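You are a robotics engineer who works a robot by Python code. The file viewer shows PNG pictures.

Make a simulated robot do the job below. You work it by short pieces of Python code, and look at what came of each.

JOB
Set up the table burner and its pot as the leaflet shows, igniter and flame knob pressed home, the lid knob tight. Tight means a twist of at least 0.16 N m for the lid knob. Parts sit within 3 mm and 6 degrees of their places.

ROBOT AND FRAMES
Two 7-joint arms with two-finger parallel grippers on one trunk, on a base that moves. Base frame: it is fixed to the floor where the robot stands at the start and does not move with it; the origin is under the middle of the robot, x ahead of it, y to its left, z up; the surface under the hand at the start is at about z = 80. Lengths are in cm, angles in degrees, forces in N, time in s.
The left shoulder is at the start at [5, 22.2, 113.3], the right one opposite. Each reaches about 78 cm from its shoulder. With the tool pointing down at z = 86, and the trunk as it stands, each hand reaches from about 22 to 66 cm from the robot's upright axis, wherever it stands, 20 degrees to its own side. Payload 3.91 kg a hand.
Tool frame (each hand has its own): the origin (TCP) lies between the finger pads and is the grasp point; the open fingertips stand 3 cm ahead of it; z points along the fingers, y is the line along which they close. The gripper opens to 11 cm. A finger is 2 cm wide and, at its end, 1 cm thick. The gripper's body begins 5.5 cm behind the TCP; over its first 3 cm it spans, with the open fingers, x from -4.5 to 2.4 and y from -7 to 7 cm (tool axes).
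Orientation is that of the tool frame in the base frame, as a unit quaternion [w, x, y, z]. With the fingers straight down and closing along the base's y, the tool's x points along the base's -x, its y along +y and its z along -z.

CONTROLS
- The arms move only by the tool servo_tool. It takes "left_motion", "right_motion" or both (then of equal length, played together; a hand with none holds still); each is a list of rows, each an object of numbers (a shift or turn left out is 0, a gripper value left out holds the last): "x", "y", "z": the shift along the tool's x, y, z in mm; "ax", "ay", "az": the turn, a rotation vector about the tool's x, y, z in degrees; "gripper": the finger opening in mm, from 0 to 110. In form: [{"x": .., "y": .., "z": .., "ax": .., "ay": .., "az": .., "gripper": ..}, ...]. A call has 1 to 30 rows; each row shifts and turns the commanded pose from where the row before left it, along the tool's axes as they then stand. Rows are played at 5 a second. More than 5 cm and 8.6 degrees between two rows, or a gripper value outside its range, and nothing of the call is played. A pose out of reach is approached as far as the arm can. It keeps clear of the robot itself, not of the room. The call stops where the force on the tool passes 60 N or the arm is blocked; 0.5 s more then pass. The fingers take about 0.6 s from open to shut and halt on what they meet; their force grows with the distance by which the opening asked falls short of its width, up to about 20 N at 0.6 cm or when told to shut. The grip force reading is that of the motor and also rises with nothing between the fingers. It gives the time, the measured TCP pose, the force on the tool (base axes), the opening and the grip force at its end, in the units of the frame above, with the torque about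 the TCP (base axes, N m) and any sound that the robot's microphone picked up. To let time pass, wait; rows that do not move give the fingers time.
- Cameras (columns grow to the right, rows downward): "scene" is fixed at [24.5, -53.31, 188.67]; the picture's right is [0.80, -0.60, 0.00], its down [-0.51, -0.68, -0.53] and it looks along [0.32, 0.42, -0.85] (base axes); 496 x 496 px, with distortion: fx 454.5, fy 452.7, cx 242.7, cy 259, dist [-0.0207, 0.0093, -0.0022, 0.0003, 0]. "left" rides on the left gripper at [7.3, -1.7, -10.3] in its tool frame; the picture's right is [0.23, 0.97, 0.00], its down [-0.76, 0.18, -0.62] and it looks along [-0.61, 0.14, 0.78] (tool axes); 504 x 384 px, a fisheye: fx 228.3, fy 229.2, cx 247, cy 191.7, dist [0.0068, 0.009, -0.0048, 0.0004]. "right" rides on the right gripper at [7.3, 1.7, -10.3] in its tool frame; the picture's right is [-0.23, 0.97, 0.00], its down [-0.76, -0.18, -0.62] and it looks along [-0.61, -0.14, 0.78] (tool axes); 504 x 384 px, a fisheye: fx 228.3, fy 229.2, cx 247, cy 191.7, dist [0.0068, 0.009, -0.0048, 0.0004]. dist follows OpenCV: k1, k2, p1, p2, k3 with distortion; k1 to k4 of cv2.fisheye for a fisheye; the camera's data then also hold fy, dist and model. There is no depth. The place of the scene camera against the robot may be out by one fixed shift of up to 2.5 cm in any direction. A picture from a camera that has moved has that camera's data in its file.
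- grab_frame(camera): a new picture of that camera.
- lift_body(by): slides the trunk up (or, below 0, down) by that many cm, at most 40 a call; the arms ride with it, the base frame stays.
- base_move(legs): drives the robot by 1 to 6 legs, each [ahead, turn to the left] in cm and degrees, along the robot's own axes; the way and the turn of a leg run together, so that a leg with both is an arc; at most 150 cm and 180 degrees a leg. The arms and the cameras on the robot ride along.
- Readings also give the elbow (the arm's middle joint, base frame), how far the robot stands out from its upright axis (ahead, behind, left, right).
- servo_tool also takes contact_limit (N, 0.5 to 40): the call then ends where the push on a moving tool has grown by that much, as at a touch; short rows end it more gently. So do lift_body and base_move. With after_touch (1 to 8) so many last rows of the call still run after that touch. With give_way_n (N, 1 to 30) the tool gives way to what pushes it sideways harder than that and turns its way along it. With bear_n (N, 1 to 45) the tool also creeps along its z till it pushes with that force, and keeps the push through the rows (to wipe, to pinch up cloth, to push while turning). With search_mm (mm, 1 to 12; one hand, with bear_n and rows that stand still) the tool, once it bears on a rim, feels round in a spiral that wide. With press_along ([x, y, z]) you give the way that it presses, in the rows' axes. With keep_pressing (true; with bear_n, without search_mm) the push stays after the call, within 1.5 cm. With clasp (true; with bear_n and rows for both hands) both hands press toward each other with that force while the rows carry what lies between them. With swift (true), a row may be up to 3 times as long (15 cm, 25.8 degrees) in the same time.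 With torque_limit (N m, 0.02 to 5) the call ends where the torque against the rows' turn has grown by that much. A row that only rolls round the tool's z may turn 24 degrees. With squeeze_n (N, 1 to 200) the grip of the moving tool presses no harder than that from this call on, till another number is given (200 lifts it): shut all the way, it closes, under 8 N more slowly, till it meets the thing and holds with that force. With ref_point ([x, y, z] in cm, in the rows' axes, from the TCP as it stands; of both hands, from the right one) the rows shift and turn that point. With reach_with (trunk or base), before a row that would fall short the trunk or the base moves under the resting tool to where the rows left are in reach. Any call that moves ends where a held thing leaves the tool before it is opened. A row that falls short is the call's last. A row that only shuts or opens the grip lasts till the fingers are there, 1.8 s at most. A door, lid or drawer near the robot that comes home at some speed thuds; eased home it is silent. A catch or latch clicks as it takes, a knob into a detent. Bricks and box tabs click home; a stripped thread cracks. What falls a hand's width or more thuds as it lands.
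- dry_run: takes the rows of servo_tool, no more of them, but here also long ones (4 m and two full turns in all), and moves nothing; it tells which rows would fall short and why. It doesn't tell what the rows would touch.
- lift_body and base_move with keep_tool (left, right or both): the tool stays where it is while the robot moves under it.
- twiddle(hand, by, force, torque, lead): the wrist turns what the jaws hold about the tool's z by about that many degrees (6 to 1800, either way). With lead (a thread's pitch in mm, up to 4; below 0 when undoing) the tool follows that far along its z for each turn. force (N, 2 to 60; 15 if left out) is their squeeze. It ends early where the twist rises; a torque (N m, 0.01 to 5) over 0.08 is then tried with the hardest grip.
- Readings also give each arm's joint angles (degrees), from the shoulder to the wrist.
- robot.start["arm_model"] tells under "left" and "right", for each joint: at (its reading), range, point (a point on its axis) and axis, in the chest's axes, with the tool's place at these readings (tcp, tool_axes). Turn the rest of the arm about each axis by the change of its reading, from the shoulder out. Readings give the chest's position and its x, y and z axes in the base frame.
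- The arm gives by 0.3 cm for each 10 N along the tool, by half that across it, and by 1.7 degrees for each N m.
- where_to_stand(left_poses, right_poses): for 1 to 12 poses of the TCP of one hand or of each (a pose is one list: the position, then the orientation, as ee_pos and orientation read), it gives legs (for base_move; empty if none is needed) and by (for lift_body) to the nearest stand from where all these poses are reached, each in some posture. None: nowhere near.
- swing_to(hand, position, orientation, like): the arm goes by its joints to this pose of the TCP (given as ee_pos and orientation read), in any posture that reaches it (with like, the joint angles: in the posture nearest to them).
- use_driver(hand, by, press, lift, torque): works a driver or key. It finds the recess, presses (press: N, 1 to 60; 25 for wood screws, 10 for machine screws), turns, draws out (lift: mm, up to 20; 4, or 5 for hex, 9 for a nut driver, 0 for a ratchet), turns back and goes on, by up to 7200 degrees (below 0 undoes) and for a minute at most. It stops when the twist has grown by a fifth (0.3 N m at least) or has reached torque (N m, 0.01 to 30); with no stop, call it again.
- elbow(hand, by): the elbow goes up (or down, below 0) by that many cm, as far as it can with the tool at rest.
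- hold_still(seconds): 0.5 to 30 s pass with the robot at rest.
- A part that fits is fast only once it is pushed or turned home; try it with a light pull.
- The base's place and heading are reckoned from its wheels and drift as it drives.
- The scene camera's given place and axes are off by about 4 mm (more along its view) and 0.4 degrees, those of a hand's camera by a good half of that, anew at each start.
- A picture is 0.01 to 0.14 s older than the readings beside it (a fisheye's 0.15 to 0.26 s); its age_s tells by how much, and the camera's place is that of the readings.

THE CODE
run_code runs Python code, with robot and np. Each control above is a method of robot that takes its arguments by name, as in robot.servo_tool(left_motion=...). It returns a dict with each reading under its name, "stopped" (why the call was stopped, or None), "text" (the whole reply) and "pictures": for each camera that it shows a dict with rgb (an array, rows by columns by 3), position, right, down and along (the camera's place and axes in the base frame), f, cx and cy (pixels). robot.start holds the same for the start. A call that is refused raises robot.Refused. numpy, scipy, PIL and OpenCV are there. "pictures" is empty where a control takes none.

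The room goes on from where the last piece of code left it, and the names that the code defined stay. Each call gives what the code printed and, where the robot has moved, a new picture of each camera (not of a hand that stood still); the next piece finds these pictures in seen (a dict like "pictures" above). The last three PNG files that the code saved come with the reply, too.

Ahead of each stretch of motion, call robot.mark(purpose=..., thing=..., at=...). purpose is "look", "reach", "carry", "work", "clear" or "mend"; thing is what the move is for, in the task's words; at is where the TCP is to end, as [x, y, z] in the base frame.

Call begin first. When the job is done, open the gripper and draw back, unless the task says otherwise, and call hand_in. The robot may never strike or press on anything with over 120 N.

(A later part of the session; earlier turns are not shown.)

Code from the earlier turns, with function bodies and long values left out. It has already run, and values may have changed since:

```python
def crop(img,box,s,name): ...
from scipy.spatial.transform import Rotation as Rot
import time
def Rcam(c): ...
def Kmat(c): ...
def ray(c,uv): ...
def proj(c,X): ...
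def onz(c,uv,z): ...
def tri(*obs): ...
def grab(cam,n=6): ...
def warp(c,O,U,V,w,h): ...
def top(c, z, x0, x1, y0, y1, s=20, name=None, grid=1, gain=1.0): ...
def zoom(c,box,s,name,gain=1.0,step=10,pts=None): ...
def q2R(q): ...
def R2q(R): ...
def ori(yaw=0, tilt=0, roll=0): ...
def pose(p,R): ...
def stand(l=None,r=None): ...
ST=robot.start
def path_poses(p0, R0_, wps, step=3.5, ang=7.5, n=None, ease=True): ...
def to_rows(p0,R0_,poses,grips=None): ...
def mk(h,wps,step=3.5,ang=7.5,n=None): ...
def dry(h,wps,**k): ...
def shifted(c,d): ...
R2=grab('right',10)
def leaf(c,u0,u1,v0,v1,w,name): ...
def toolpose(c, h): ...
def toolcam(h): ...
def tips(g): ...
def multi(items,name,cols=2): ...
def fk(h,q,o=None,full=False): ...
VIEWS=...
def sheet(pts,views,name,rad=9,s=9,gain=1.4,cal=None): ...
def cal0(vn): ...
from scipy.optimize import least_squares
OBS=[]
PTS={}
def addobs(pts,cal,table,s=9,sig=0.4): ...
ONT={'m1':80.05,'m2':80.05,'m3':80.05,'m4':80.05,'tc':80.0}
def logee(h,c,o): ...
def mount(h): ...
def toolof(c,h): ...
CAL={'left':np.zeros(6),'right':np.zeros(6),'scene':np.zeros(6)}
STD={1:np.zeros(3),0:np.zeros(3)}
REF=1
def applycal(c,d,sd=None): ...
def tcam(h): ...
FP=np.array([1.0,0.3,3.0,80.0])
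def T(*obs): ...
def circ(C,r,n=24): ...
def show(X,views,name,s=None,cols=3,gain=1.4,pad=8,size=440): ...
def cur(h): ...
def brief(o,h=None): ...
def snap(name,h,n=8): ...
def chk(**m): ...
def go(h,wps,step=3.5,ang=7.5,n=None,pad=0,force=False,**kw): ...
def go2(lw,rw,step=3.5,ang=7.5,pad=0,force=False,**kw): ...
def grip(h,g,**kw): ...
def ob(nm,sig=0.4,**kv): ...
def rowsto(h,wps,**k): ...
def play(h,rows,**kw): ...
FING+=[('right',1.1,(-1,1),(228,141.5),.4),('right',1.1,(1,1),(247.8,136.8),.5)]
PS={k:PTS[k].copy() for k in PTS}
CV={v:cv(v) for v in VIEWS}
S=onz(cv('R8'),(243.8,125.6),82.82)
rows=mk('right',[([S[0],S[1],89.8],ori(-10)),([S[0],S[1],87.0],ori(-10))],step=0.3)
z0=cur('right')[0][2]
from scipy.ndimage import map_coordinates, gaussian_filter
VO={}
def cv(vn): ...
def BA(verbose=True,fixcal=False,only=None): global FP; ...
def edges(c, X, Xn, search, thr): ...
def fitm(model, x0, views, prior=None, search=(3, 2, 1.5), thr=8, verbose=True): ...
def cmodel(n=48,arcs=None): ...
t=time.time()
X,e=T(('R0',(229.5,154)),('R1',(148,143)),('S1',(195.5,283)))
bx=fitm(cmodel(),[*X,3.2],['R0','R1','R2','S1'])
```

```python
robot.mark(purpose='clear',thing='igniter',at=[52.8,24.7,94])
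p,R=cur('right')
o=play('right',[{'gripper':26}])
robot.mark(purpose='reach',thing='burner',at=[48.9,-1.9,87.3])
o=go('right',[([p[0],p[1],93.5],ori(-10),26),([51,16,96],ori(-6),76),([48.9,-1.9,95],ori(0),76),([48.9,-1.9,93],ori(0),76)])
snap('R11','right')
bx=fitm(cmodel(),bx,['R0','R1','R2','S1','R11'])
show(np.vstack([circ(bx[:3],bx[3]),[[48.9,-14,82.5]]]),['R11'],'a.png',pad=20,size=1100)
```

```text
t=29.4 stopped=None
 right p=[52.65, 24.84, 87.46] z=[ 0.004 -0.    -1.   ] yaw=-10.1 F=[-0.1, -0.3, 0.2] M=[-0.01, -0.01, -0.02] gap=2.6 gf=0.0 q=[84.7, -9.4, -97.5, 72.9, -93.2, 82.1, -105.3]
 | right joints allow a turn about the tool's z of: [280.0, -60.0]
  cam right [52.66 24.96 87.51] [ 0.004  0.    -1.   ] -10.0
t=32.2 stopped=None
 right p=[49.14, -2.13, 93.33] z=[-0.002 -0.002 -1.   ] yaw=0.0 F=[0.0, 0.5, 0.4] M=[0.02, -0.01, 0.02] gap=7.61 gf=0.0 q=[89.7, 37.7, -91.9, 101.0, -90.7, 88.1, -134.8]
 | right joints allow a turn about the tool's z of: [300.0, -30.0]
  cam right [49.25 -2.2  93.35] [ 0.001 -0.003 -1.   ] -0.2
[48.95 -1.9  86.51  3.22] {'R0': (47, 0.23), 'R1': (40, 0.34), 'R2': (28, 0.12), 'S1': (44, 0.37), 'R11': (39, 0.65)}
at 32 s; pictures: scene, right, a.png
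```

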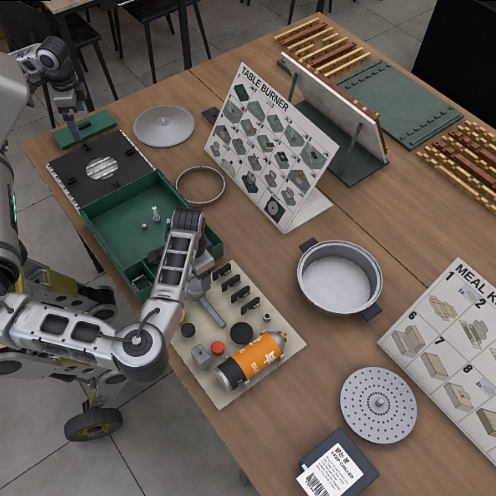

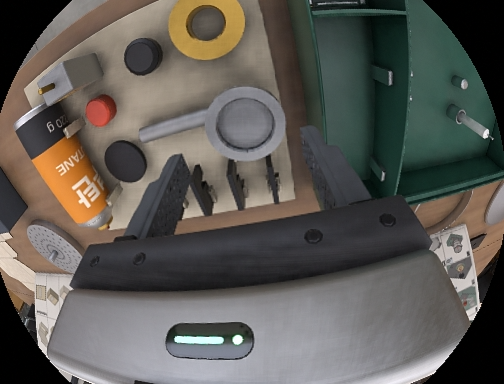

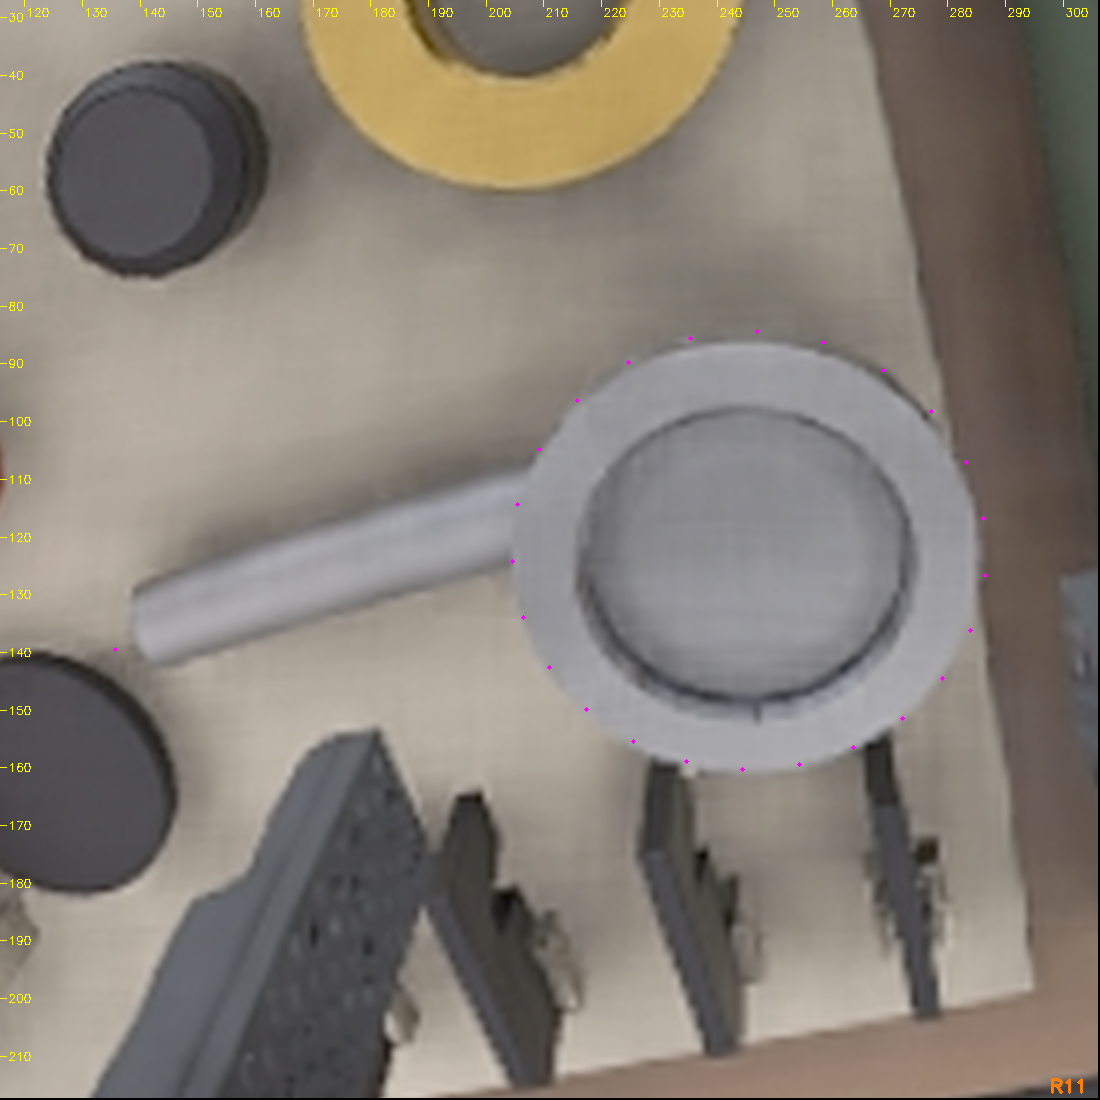

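```python
b11=fitm(cmodel(),bx,['R11'],prior=[1,1,.01,.01])
print(T(('R11',(141,136.3)),('R2',(259.5,23.8)),('R0',(167.3,155.5)),('S1',(223.7,326))))
for z in (82,82.5): print(onz(cv('R11'),[(141,136.3),(206,114.6),(138.5,130),(143.5,142.5)],z).round(2), onz(cv('R2'),[(259.5,23.8),(348,14.5)],z).round(2))
print('fork',(PTS['f1']+PTS['f2'])/2-PTS['pin'])
CMD={}; LOG=[]
def apply_rows(p,R,rows):
    for r in rows:
        p=p+R.apply([r.get('x',0)/10,r.get('y',0)/10,r.get('z',0)/10]); R=R*Rot.from_rotvec(np.radians([r.get('ax',0),r.get('ay',0),r.get('az',0)]))
    return p,R
def servo(m,**kw):
    if not chk(**m): raise SystemError('not moved')
    st={k[:-7]:cur(k[:-7]) for k in m}
    o=robot.servo_tool(**m,**kw); brief(o,None if len(m)==2 else list(m)[0][:-7])
    for k,rows in m.items():
        h=k[:-7]; e=cur(h); LOG.append((h,st[h],rows,e,o['stopped']))
        if o['stopped'] is None:
            CMD[h]=apply_rows(*CMD.get(h,st[h]),rows); q=apply_rows(*st[h],rows)
            print('   err vs cmd-chain',(e[0]-CMD[h][0]).round(2),np.degrees((e[1]*CMD[h][1].inv()).as_rotvec()).round(2),'vs start',(e[0]-q[0]).round(2),np.degrees((e[1]*q[1].inv()).as_rotvec()).round(2))
        else: CMD.pop(h,None)
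    return o
def play(h,rows,**kw): return servo({h+'_motion':rows},**kw)
def go(h,wps,step=3.5,ang=7.5,n=None,pad=0,**kw): return play(h,mk(h,wps,step,ang,n)+[{'x':0.0} for _ in range(pad)],**kw)
def go2(lw,rw,step=3.5,ang=7.5,pad=0,**kw):
    n=max(len(mk('left',lw,step,ang)),len(mk('right',rw,step,ang)))
    return servo(dict(left_motion=mk('left',lw,step,ang,n)+[{'x':0.0}]*pad,right_motion=mk('right',rw,step,ang,n)+[{'x':0.0}]*pad),**kw)
o=go('right',[([b11[0],b11[1],90.5],ori(0)),([b11[0],b11[1],87.4],ori(0))],step=1.6)
snap('R12','right')
b12=fitm(cmodel(arcs={'R12':(120,240)}),b11,['R12'],prior=[1,1,.01,.01])
show(np.vstack([circ(b12[:3],b12[3]),[[48.9,-14,82.5]]]),['R12'],'a.png',pad=30,size=1000)
```

```text
[49.04 -1.97 86.51  3.19] {'R11': (43, 0.19)}
(array([ 48.92, -13.78,  81.49]), [0.14, 0.08, 0.11, 0.07])
[[ 48.91 -13.53  82.  ]
 [ 48.69  -5.83  82.  ]
 [ 48.14 -13.48  82.  ]
 [ 49.68 -13.58  82.  ]] [[ 48.98 -13.74  82.  ]
 [ 49.    -4.12  82.  ]]
[[ 48.76 -13.21  82.5 ]
 [ 48.54  -5.7   82.5 ]
 [ 48.01 -13.17  82.5 ]
 [ 49.51 -13.26  82.5 ]] [[ 49.   -13.78  82.5 ]
 [ 49.03  -4.34  82.5 ]]
fork [-0.05846055 -9.65446846  0.67555901]
t=33.4 stopped=None
 right p=[48.76, -1.86, 87.17] z=[-0.006 -0.    -1.   ] yaw=0.3 F=[-1.0, 0.2, -0.2] M=[0.01, 0.02, 0.05] gap=7.61 gf=0.2 q=[83.4, 36.9, -95.2, 99.9, -96.5, 82.1, -135.0]
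 | right joints allow a turn about the tool's z of: [310.0, -30.0]
  cam right [48.78 -1.79 87.17] [-0.006  0.003 -1.   ] 0.4
   err vs cmd-chain [-0.26  0.19 -0.23] [0.15 0.34 0.38] vs start [-0.26  0.19 -0.23] [0.15 0.34 0.38]
[48.92 -1.87 86.51  3.19] {'R12': (37, 0.12)}
at 33 s; pictures: scene, right, a.png
```

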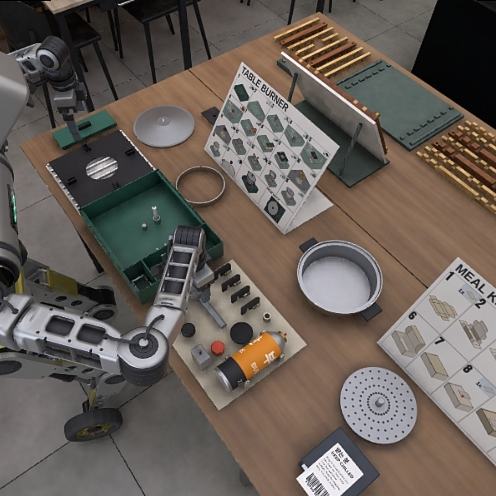

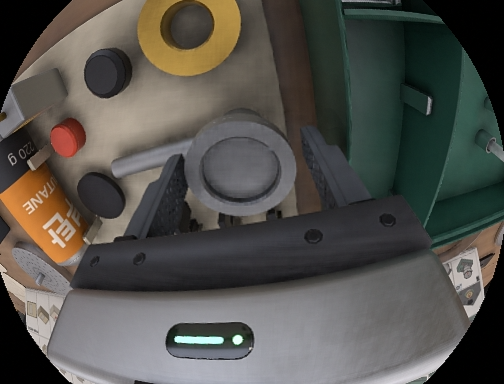

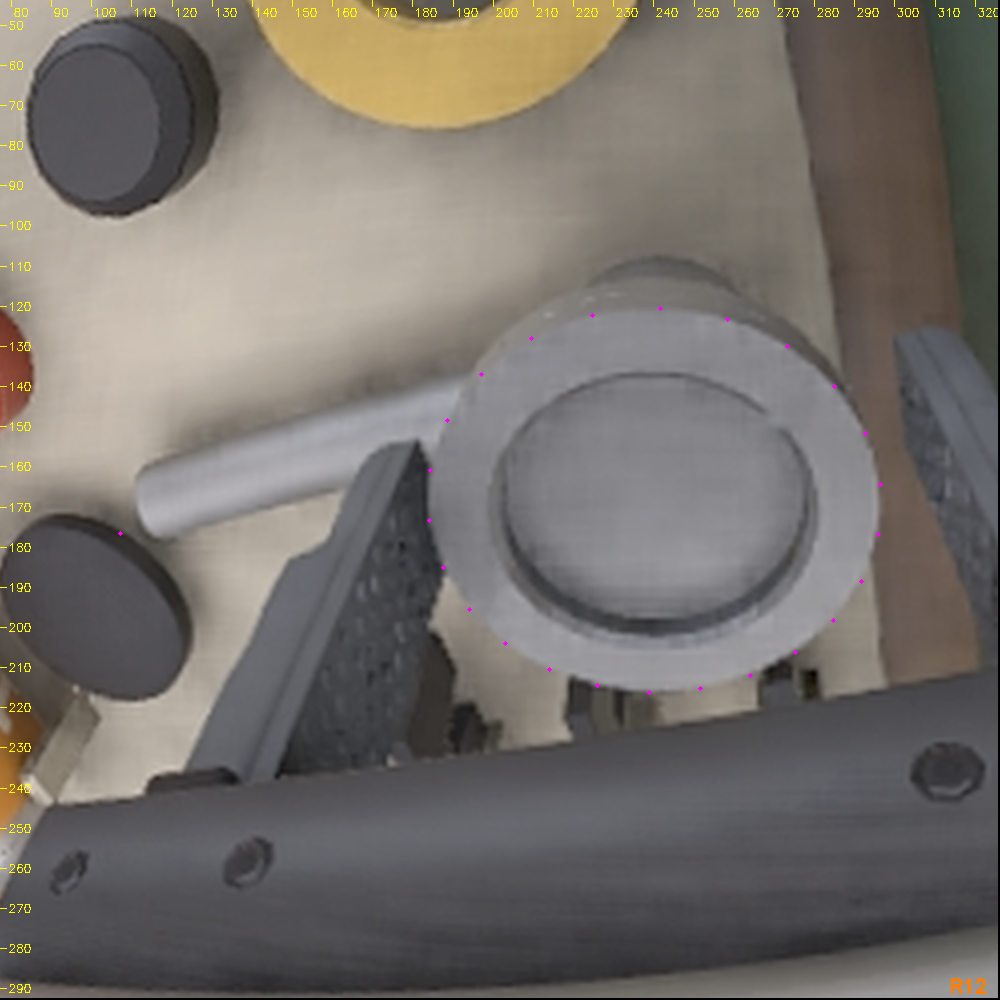

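```python
def start(h):
    m=cur(h)
    if h not in CMD: return m
    return CMD[h]
def mk(h,wps,step=3.5,ang=7.5,n=None):
    p0,R0_=start(h)
    ps=path_poses(p0,R0_,[(w[0],w[1]) for w in wps],step,ang,n)
    return to_rows(p0,R0_,ps,[w[2] if len(w)>2 else None for w in wps])
def servo(m,gain=0.35,**kw):
    if not chk(**m): raise SystemError('not moved')
    st={k[:-7]:start(k[:-7]) for k in m}
    o=robot.servo_tool(**m,**kw); brief(o,None if len(m)==2 else list(m)[0][:-7])
    for k,rows in m.items():
        h=k[:-7]; e=cur(h); LOG.append((h,st[h],rows,e,o['stopped']))
        if o['stopped'] is None and not (set(kw)&{'bear_n','give_way_n'}):
            p,R=apply_rows(*st[h],rows); dr=(e[1]*R.inv()).as_rotvec()
            print('   err vs cmd',(e[0]-p).round(2),np.degrees(dr).round(2))
            CMD[h]=(p+gain*(e[0]-p),Rot.from_rotvec(gain*dr)*R)
        else: CMD.pop(h,None)
    return o
def _brief(o,h=None):
    global ST
    ST=o
    s='t=%s'%(o['time_s'])
    for hh in (['left','right'] if h is None else [h]):
        s+='\n %s p=%s F=%s M=%s gap=%s gf=%s q=%s'%(hh,o[hh+'_ee_pos'],o[hh+'_contact_force'],o[hh+'_moment'],o[hh+'_finger_gap'],o[hh+'_gripper_force'],o[hh+'_joint angles'])
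    known=('time_s','left_','right_','trunk travel','robot x','stands out','chest ','left joints allow','right joints allow')
    for ln in o['text'].split('\n'):
        if not ln.startswith(known): s+='\n | '+ln
    print(s)
CMD['right']=(np.array([48.8,-1.8,87.15]),Rot.from_rotvec(np.radians([0.1,0.2,0.2]))*ori(0))
o=play('right',[{'gripper':0}])
snap('R13','right'); b13=fitm(cmodel(arcs={'R13':(120,240)}),b12,['R13'],prior=[1,1,.01,.01])
p,R=cur('right'); print('in tool',R.inv().apply(b13[:3]-p))
robot.mark(purpose='carry',thing='burner',at=[48.4,24.75,87.5])
o=go('right',[([48.8,-1.8,96.5],ori(0)),([47.5,12,97],ori(0)),([47.3,24.75,96.5],ori(0)),([47.9,24.75,92],ori(0))])
snap('R14','right'); snap('L14','left')
zoom(VIEWS['R14'][0],(100,50,330,230),5.5,'a.png',1.3)
zoom(VIEWS['L14'][0],(20,130,130,240),8,'b.png',1.3)
```

```text
t=34.4
 right p=[48.75, -1.89, 87.18] F=[0.4, -0.2, 0.2] M=[0.04, -0.04, 0.02] gap=6.37 gf=19.8 q=[83.4, 37.0, -95.1, 99.9, -96.5, 82.1, -135.0]
  cam right [48.76 -1.81 87.18] [-0.006  0.003 -1.   ] 0.4
   err vs cmd [-0.04 -0.01  0.03] [0.08 0.13 0.17]
[48.98 -1.82 86.51  3.19] {'R13': (44, 0.3)}
in tool [-0.21842105 -0.00882103  0.66916245]
t=37.5
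 right p=[47.97, 24.82, 91.99] F=[0.1, 0.5, -1.9] M=[0.06, -0.04, -0.01] gap=6.37 gf=20.0 q=[89.6, -5.0, -93.8, 88.0, -90.4, 86.3, -105.0]
  cam right [47.9  24.85 92.04] [ 0.003 -0.001 -1.   ] -0.0
   err vs cmd [0.   0.1  0.04] [-0.08 -0.15 -0.03]
at 37 s; pictures: scene, right, a.png, b.png
```

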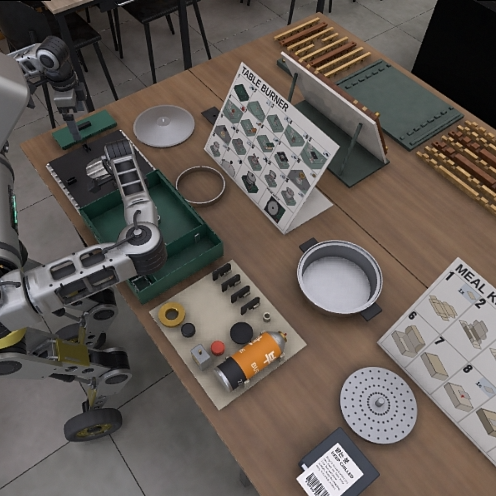

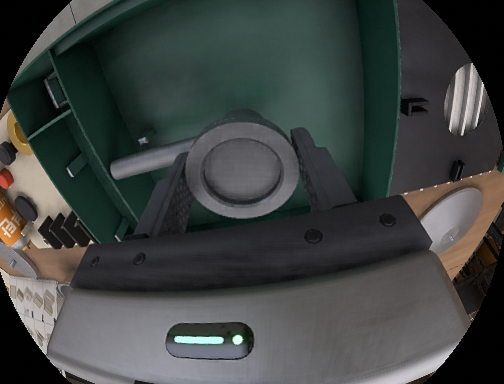

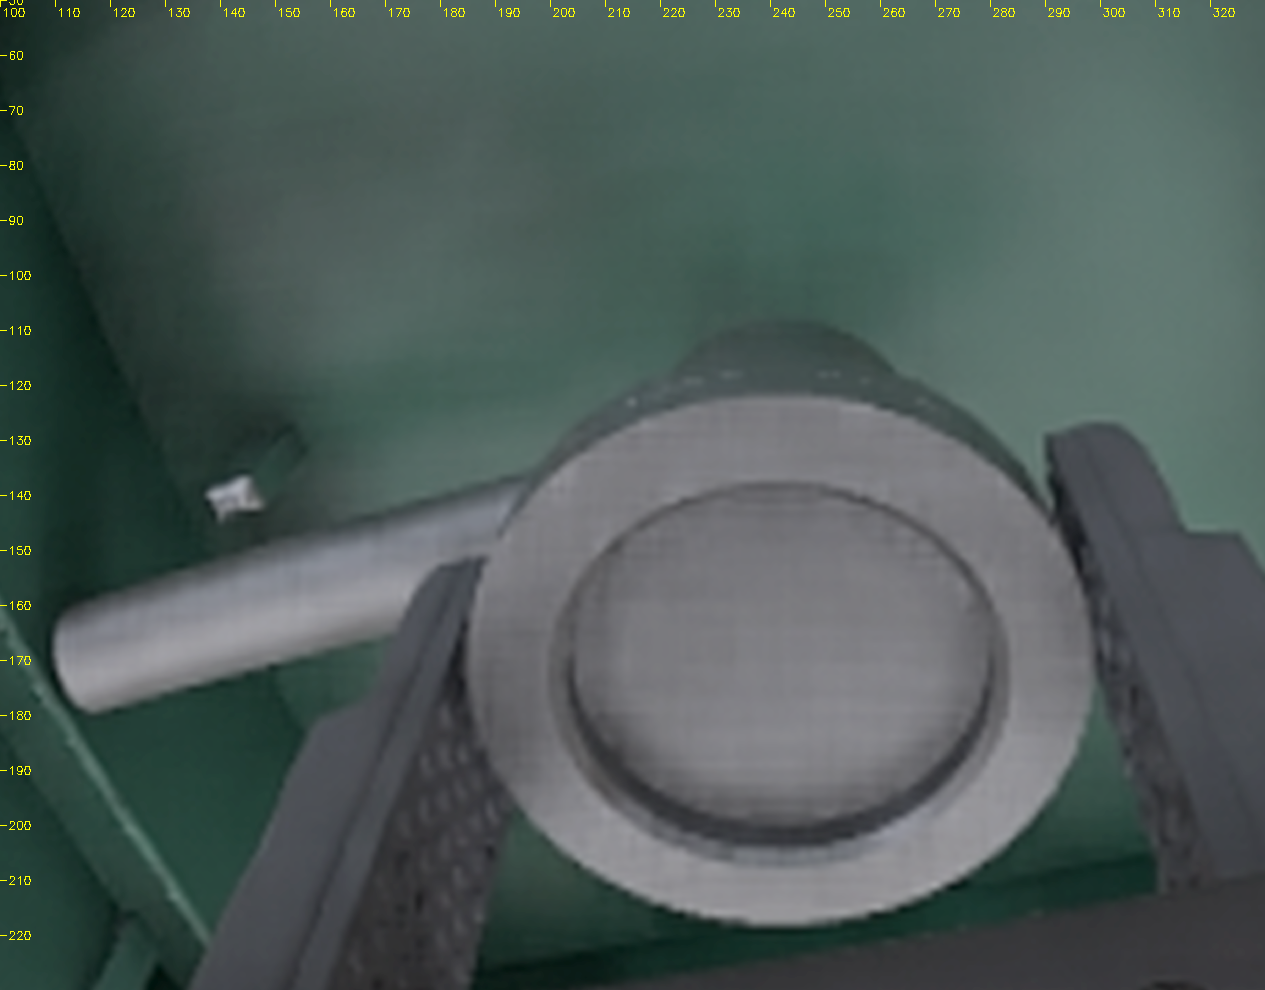

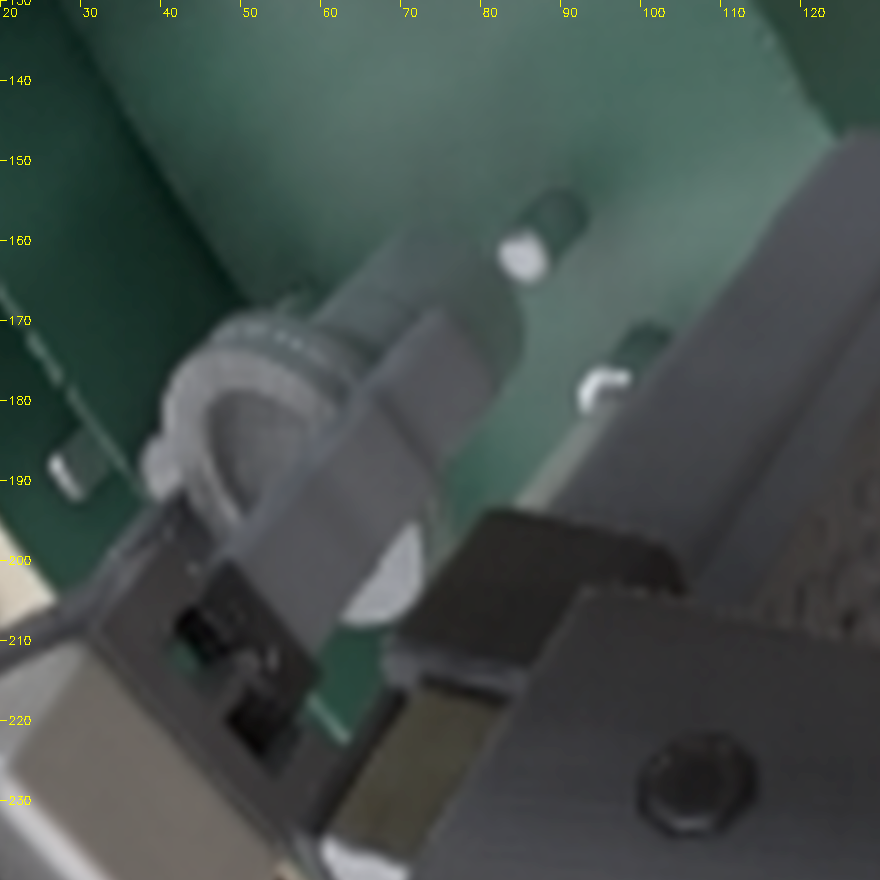

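```python
o=go('right',[([48.28,24.72,91.0],ori(-0.2)),([48.28,24.72,90.4],ori(-0.2))],step=0.6)
o=go('right',[([48.28,24.72,87.0],ori(-0.2))],step=0.3,contact_limit=5)
snap('R15','right'); snap('L15','left')
zoom(VIEWS['R15'][0],(90,70,330,240),5.5,'a.png',1.3)
```

```text
t=38.4
 right p=[48.28, 24.77, 90.32] F=[0.6, 0.6, -1.3] M=[0.01, 0.01, 0.0] gap=6.37 gf=20.2 q=[88.0, -5.1, -95.4, 87.1, -91.8, 84.8, -105.7]
  cam right [48.31 24.67 90.36] [ 0.002 -0.002 -1.   ] -0.1
   err vs cmd [ 0.03 -0.05 -0.04] [-0.09 -0.12  0.05]
t=41.3
 right p=[48.21, 24.75, 87.6] F=[0.2, 0.7, -2.4] M=[-0.01, -0.03, 0.04] gap=6.37 gf=20.5 q=[85.5, -5.6, -97.9, 86.0, -94.1, 82.4, -105.9]
 | stopped in row 12 (right hand): the force on the tool changed by as much as was asked; the commanded pose now lies on the row's line, as far along as the tool got
  cam right [48.31 24.8  87.42] [ 0.002 -0.003 -1.   ] -0.0
at 41 s; pictures: scene, right, a.png
```

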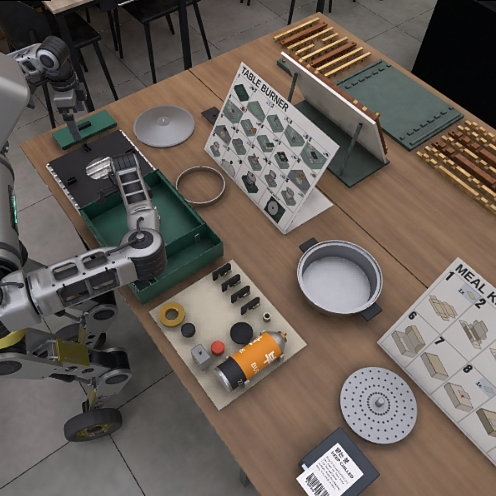

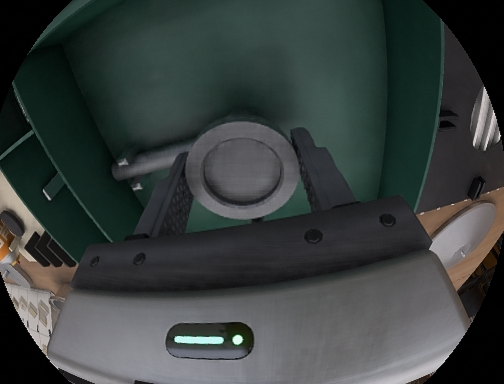

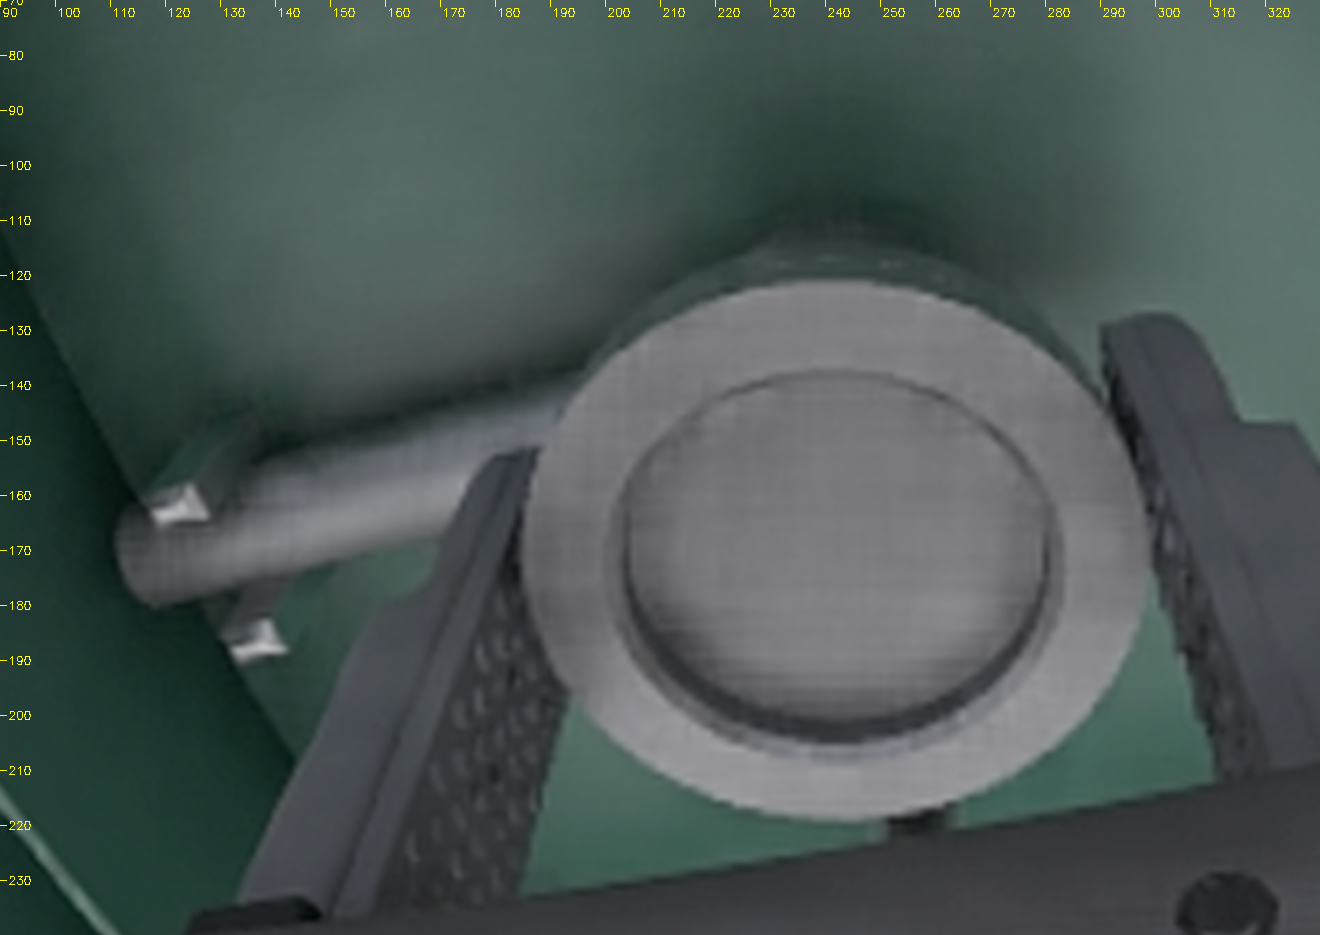

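```python
def rect(C,a,b,yaw=0,n=8,m=0.8):
    Q=Rot.from_euler('z',yaw,degrees=True); t=np.linspace(-m,m,n); one=np.ones(n); z=np.zeros(n)
    X=np.vstack([np.c_[a*one,b*t,z],np.c_[-a*t,b*one,z],np.c_[-a*one,-b*t,z],np.c_[a*t,-b*one,z]])
    D=np.repeat(np.array([[0,1,0],[-1,0,0],[0,-1,0],[1,0,0.]]),n,0)
    return Q.apply(X)+C,Q.apply(X+0.01*D)+C
def rmodel(n=10,sides=None,m=0.8):
    def f(x,v):
        X,Xn=rect(x[:3],x[3],x[4],x[5],n,m)
        if sides and v in sides:
            k=np.concatenate([np.arange(n)+n*s for s in sides[v]]); return X[k],Xn[k]
        return X,Xn
    return f
print('stem',T(('R0',(109.3,130.7)),('R11',(41,91)),('S1',(199,350))))
show([[39.5,-18.5,86],[39.5,-18.5,80]],['R0','R11','R1','S1','L0','L1'],'a.png',pad=22)
show(rect([38.5,8.3,82.5],2,2.6)[0],['R0','R1','S','L0','L1','R14'],'b.png',pad=14,gain=1.9)
```

```text
stem (array([ 39.47, -17.72,  87.94]), [0.12, 0.21, 0.13])
at 41 s; pictures: a.png, b.png
```

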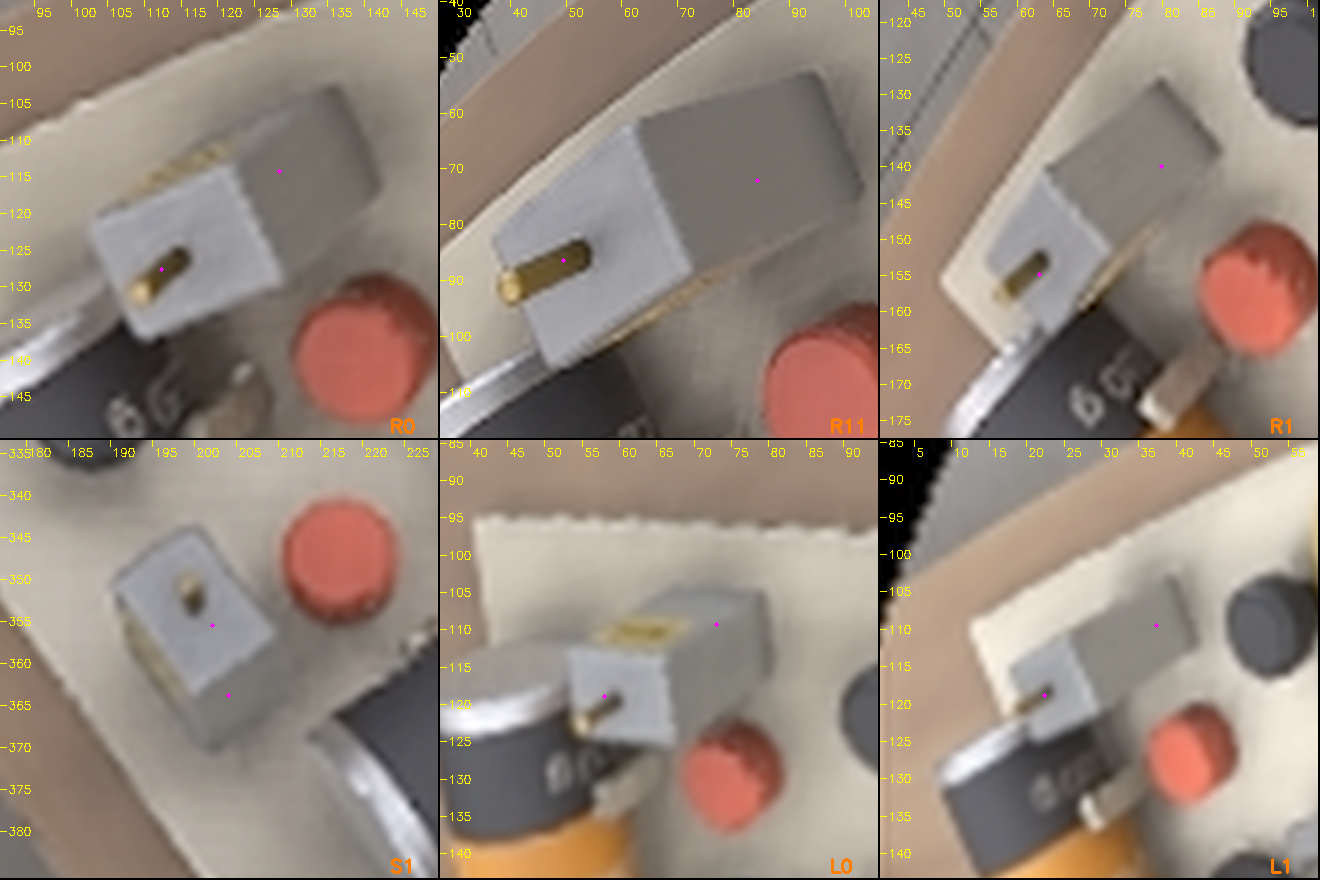

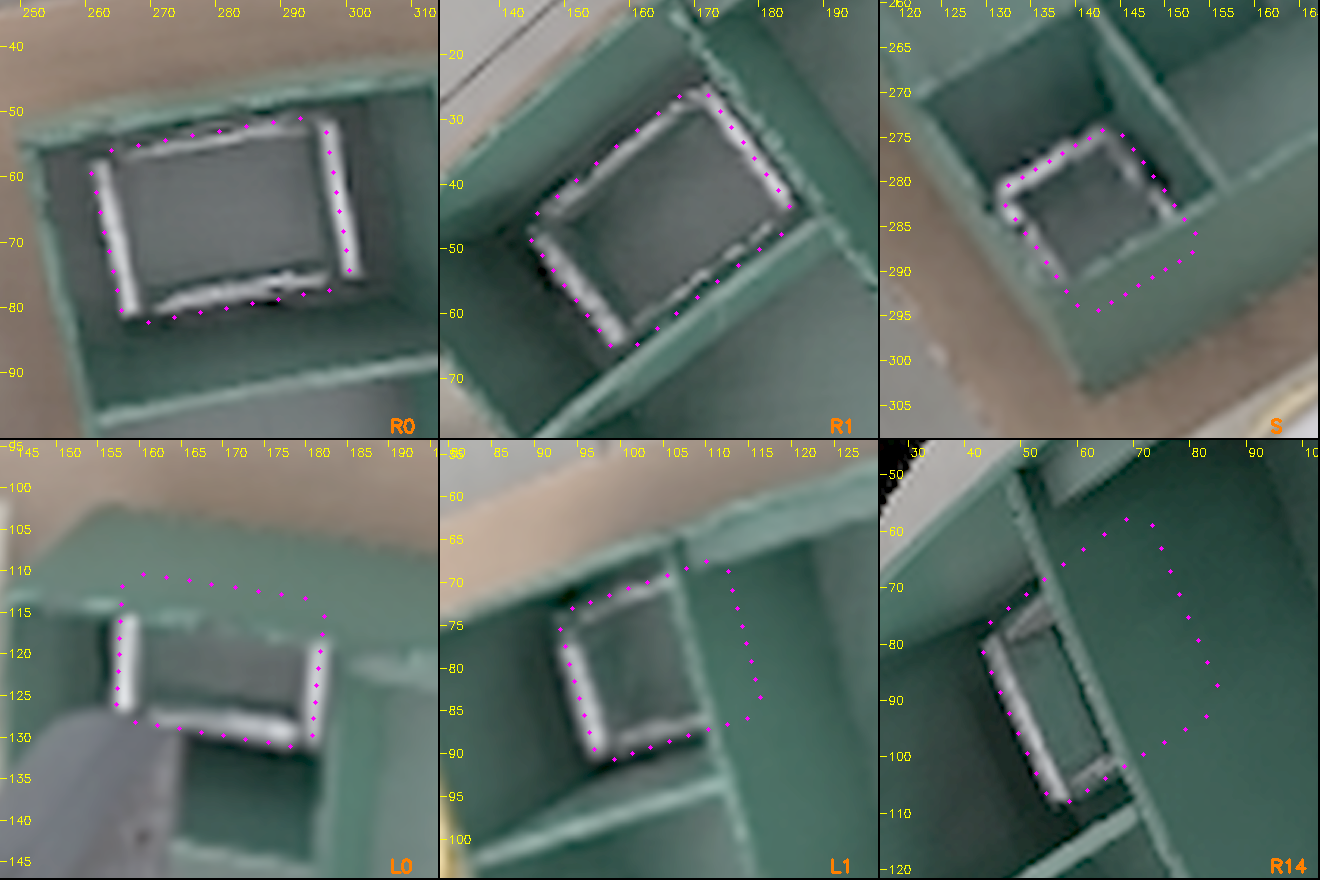

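```python
vx=fitm(rmodel(),[39.45,-17.7,86,1.5,2.1,0],['R0','R11','R1','S1','L0','L1'],prior=[1,1,1,1,1,10])
show(np.vstack([rect(vx[:3],*vx[3:])[0],rect([vx[0],vx[1],80.3],*vx[3:])[0]]),['R0','R11','S1'],'a.png',pad=8)
# ridge (bright line) fitter
def ridge(c,X,Xn,search,thr):
    uv=proj(c,X); t=proj(c,Xn)-uv; t/=np.linalg.norm(t,axis=1)[:,None]+1e-12; n=np.c_[t[:,1],-t[:,0]]
    ss=np.arange(-search-2.5,search+2.51,0.25); g=uv[:,None]+ss[None,:,None]*n[:,None]
    im=gaussian_filter(np.sqrt(c['rgb'].astype(float).mean(2))*16,0.6); prof=0
    for dt in (-0.8,0,0.8):
        gg=g+dt*t[:,None]; prof=prof+map_coordinates(im,[gg[...,1],gg[...,0]],order=3,mode='nearest')/3
    d=RS*(prof[:,10:-10]-0.5*(prof[:,:-20]+prof[:,20:])); s2=ss[10:-10]
    k=np.argmax(d,1); ok=(k>0)&(k<len(s2)-1)&(d[np.arange(len(k)),k]>thr)
    H,W=im.shape[:2]; ok&=(uv[:,0]>3)&(uv[:,0]<W-4)&(uv[:,1]>3)&(uv[:,1]<H-4)
    return uv+s2[k][:,None]*n,n,ok
RS=1
def fitr(*a,**k):
    global edges
    e=edges; edges=ridge
    try: return fitm(*a,**k)
    finally: edges=e
sx=fitr(rmodel(sides={'S':[0,1,2],'L0':[0,1,3],'L1':[0,2,3],'R14':[3]},m=0.7),[38.45,8.35,82.5,1.8,2.5,0],['R0','R1','S','L0','L1','R14'],prior=[1,1,1,1,1,10],thr=10)
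show(rect(sx[:3],*sx[3:])[0],['R0','R1','S'],'b.png',pad=14,gain=1.9)
rx=fitr(rmodel(m=0.8),[38.5,8.3,87,2.9,3.95,0],['R0','R1','S','L0','L1','R14'],prior=[1,1,1,1,1,10],thr=5)
show(rect(rx[:3],*rx[3:])[0],['R0','R1','S','L0','L1','R14'],'c.png',pad=8,gain=1.9)
```

```text
[ 39.4  -17.74  86.13   1.53   2.12  -0.03] {'R0': (40, 0.21), 'R11': (36, 0.62), 'R1': (39, 0.31), 'S1': (40, 0.14), 'L0': (40, 0.17), 'L1': (40, 0.15)}
[38.41  8.4  82.45  1.74  2.49  0.44] {'R0': (40, 0.15), 'R1': (39, 0.24), 'S': (27, 0.26), 'L0': (28, 0.24), 'L1': (27, 0.24), 'R14': (10, 0.27)}
[38.42  8.34 87.09  2.89  4.09  0.09] {'R0': (37, 0.21), 'R1': (37, 0.28), 'S': (34, 0.27), 'L0': (26, 0.29), 'L1': (35, 0.5), 'R14': (35, 0.48)}
at 41 s; pictures: a.png, b.png, c.png
```

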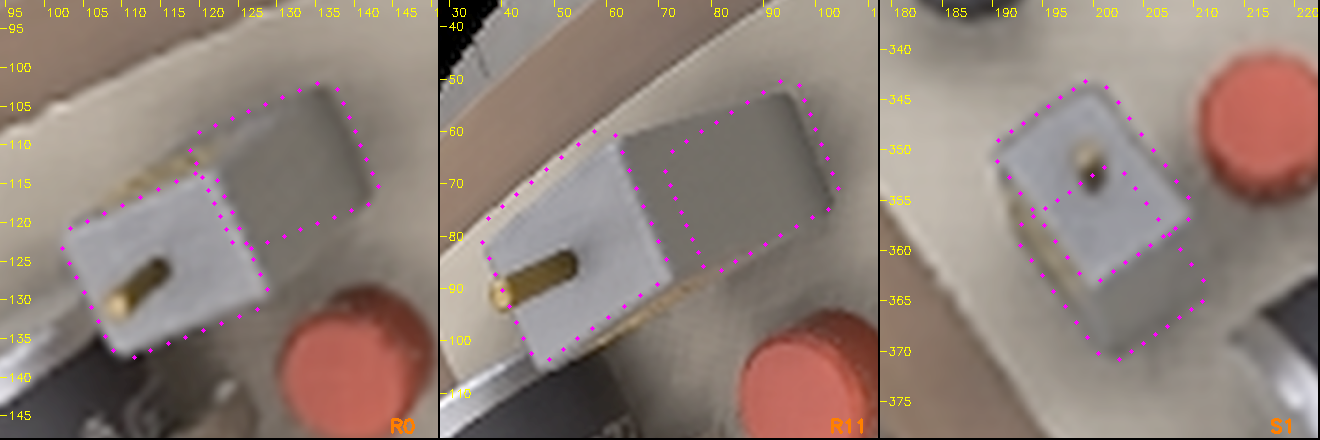

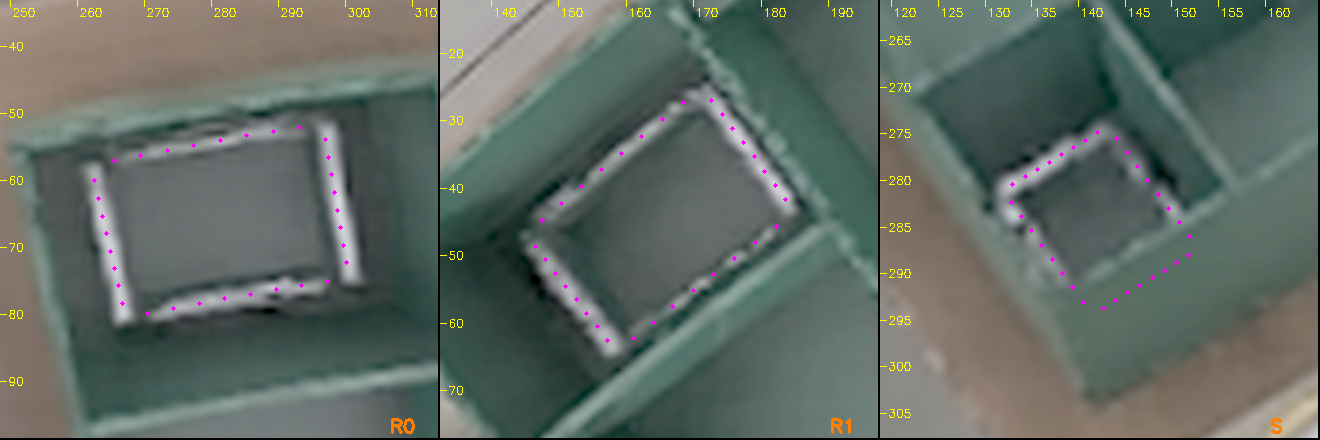

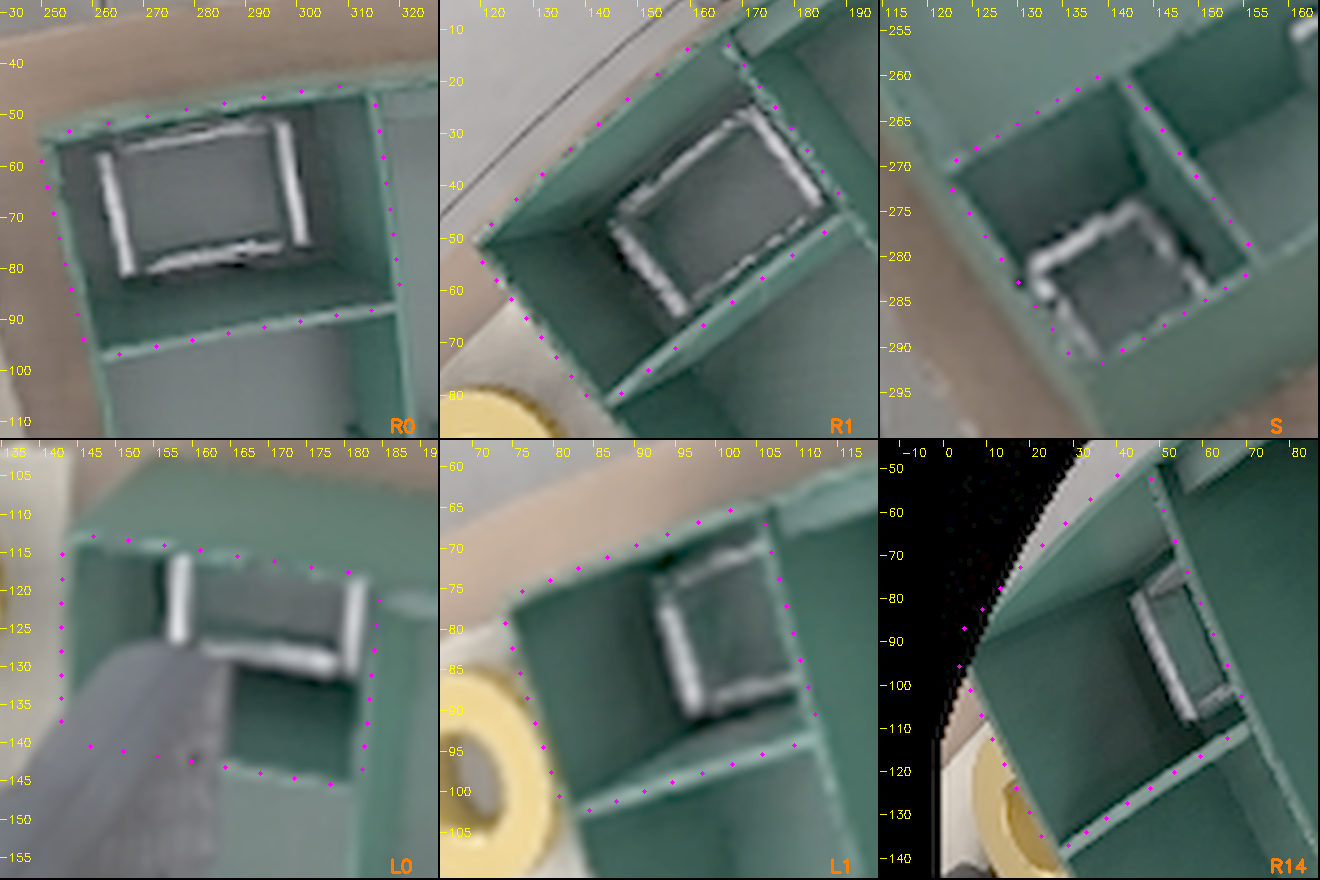

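```python
tc=tcam('right')
def onplane(c,uv,n,d):
    r=ray(c,uv); n=np.array(n,float); t=(d-c['position']@n)/(r@n); return c['position']+r*t[:,None]
print((onplane(tc,[(275.3,131.5),(287,130),(293,134),(298.5,149.5),(308,150.5),(312,165),(332,207)],[1,0,0],0.95)-[0,4.47/2,0]).round(2))
def canm(x,v):
    # y,z,r,yaw  silhouette lines
    C=cv(v)['position']; a=np.array([np.cos(np.radians(x[3])),np.sin(np.radians(x[3])),0]); O=np.array([50,x[0],x[1]])
    d=C-O; d=d-(d@a)*a; L=np.linalg.norm(d); u=d/L; w=np.cross(a,u); cs=x[2]/L; sn=np.sqrt(1-cs*cs)
    t=np.linspace(-5,4,14)[:,None]
    X=np.vstack([O+t*a+x[2]*(cs*u+s*sn*w) for s in (1,-1)]); return X,X+0.01*a
cx=fitm(canm,[-24.8,83.8,3.4,0],['R2','R3','R4','S1','R11','R0','L0'],prior=[1,1,1,5],search=(6,4,2,1.5))
def ring_x(x,y,z,r,n=24):
    a=np.linspace(0,2*np.pi,n,endpoint=False); return np.c_[x+0*a,y+r*np.cos(a),z+r*np.sin(a)]
print('nozzle',T(('R2',(181.5,142.5)),('R3',(178.5,140.5)),('R4',(171,200)),('S1',(286,333.3))))
show(np.vstack([ring_x(39.8,*cx[:3]),ring_x(55.8,*cx[:3]),[[60,cx[0],cx[1]]]]),['R2','R4','S1','R11','R0','L0'],'a.png',pad=8)
```

```text
[[ 0.95  0.13  3.02]
 [ 0.95  0.85  2.93]
 [ 0.95  1.1   2.22]
 [ 0.95  1.05  0.29]
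 [ 0.95  1.49  0.02]
 [ 0.95  1.37 -1.32]
 [ 0.95  1.46 -4.18]]
[-25.35  83.7    3.29  -0.07] {'R2': (27, 0.38), 'R3': (24, 0.43), 'R4': (26, 0.3), 'S1': (28, 0.14), 'R11': (27, 0.64), 'R0': (26, 0.24), 'L0': (27, 0.29)}
nozzle (array([ 59.44, -25.35,  83.86]), [0.09, 0.07, 0.11, 0.07])
at 41 s; pictures: a.png
```

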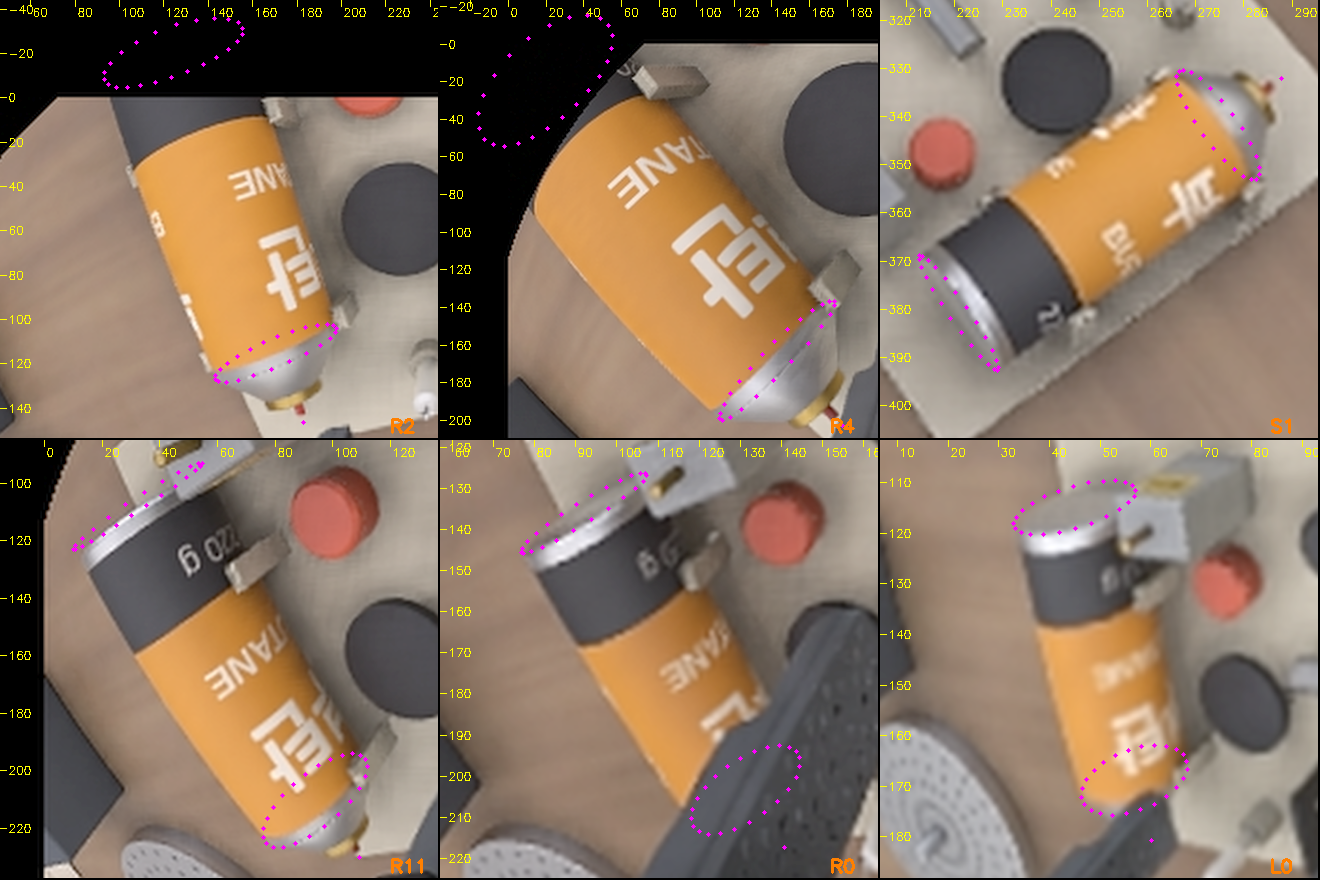

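```python
robot.mark(purpose='clear',thing='burner',at=[48.3,24.8,93])
o=play('right',[{'gripper':76}])
robot.mark(purpose='reach',thing='valve',at=[39.42,-17.74,87.5])
p,R=start('right')
o=go('right',[([p[0],p[1],93],ori(0)),([46,18,96],ori(0),56),([40,-10,96],ori(0),54),([39.42,-17.74,93],ori(0),54)])
snap('R16','right'); snap('L16','left'); snap('S16','scene')
v16=fitm(rmodel(),vx,['R16'],prior=[1,1,.01,.1,.1,10])
show(rect(v16[:3],*v16[3:])[0],['R16'],'a.png',pad=50,size=900)
```

```text
t=41.9
 right p=[48.03, 24.75, 87.63] F=[-0.7, -0.2, 0.3] M=[-0.01, 0.04, 0.02] gap=7.59 gf=0.0 q=[85.5, -5.4, -97.9, 86.3, -94.1, 82.4, -105.8]
  cam right [48.21 24.56 87.57] [ 0.002 -0.002 -1.   ] -0.1
   err vs cmd [-0.1  -0.24  0.15] [ 0.03 -0.01 -0.1 ]
t=46.4
 right p=[39.42, -17.52, 93.1] F=[0.2, -0.5, 0.7] M=[0.02, -0.01, 0.01] gap=5.37 gf=0.0 q=[87.1, 69.6, -89.6, 111.2, -91.6, 88.3, -156.5]
  cam right [ 39.41 -17.58  93.05] [-0.002  0.002 -1.   ] -0.0
   err vs cmd [-0.01  0.16  0.05] [ 0.14  0.09 -0.01]
[ 39.34 -17.71  86.13   1.62   2.12   0.39] {'R16': (37, 0.13)}
at 46 s; pictures: scene, right, a.png
```

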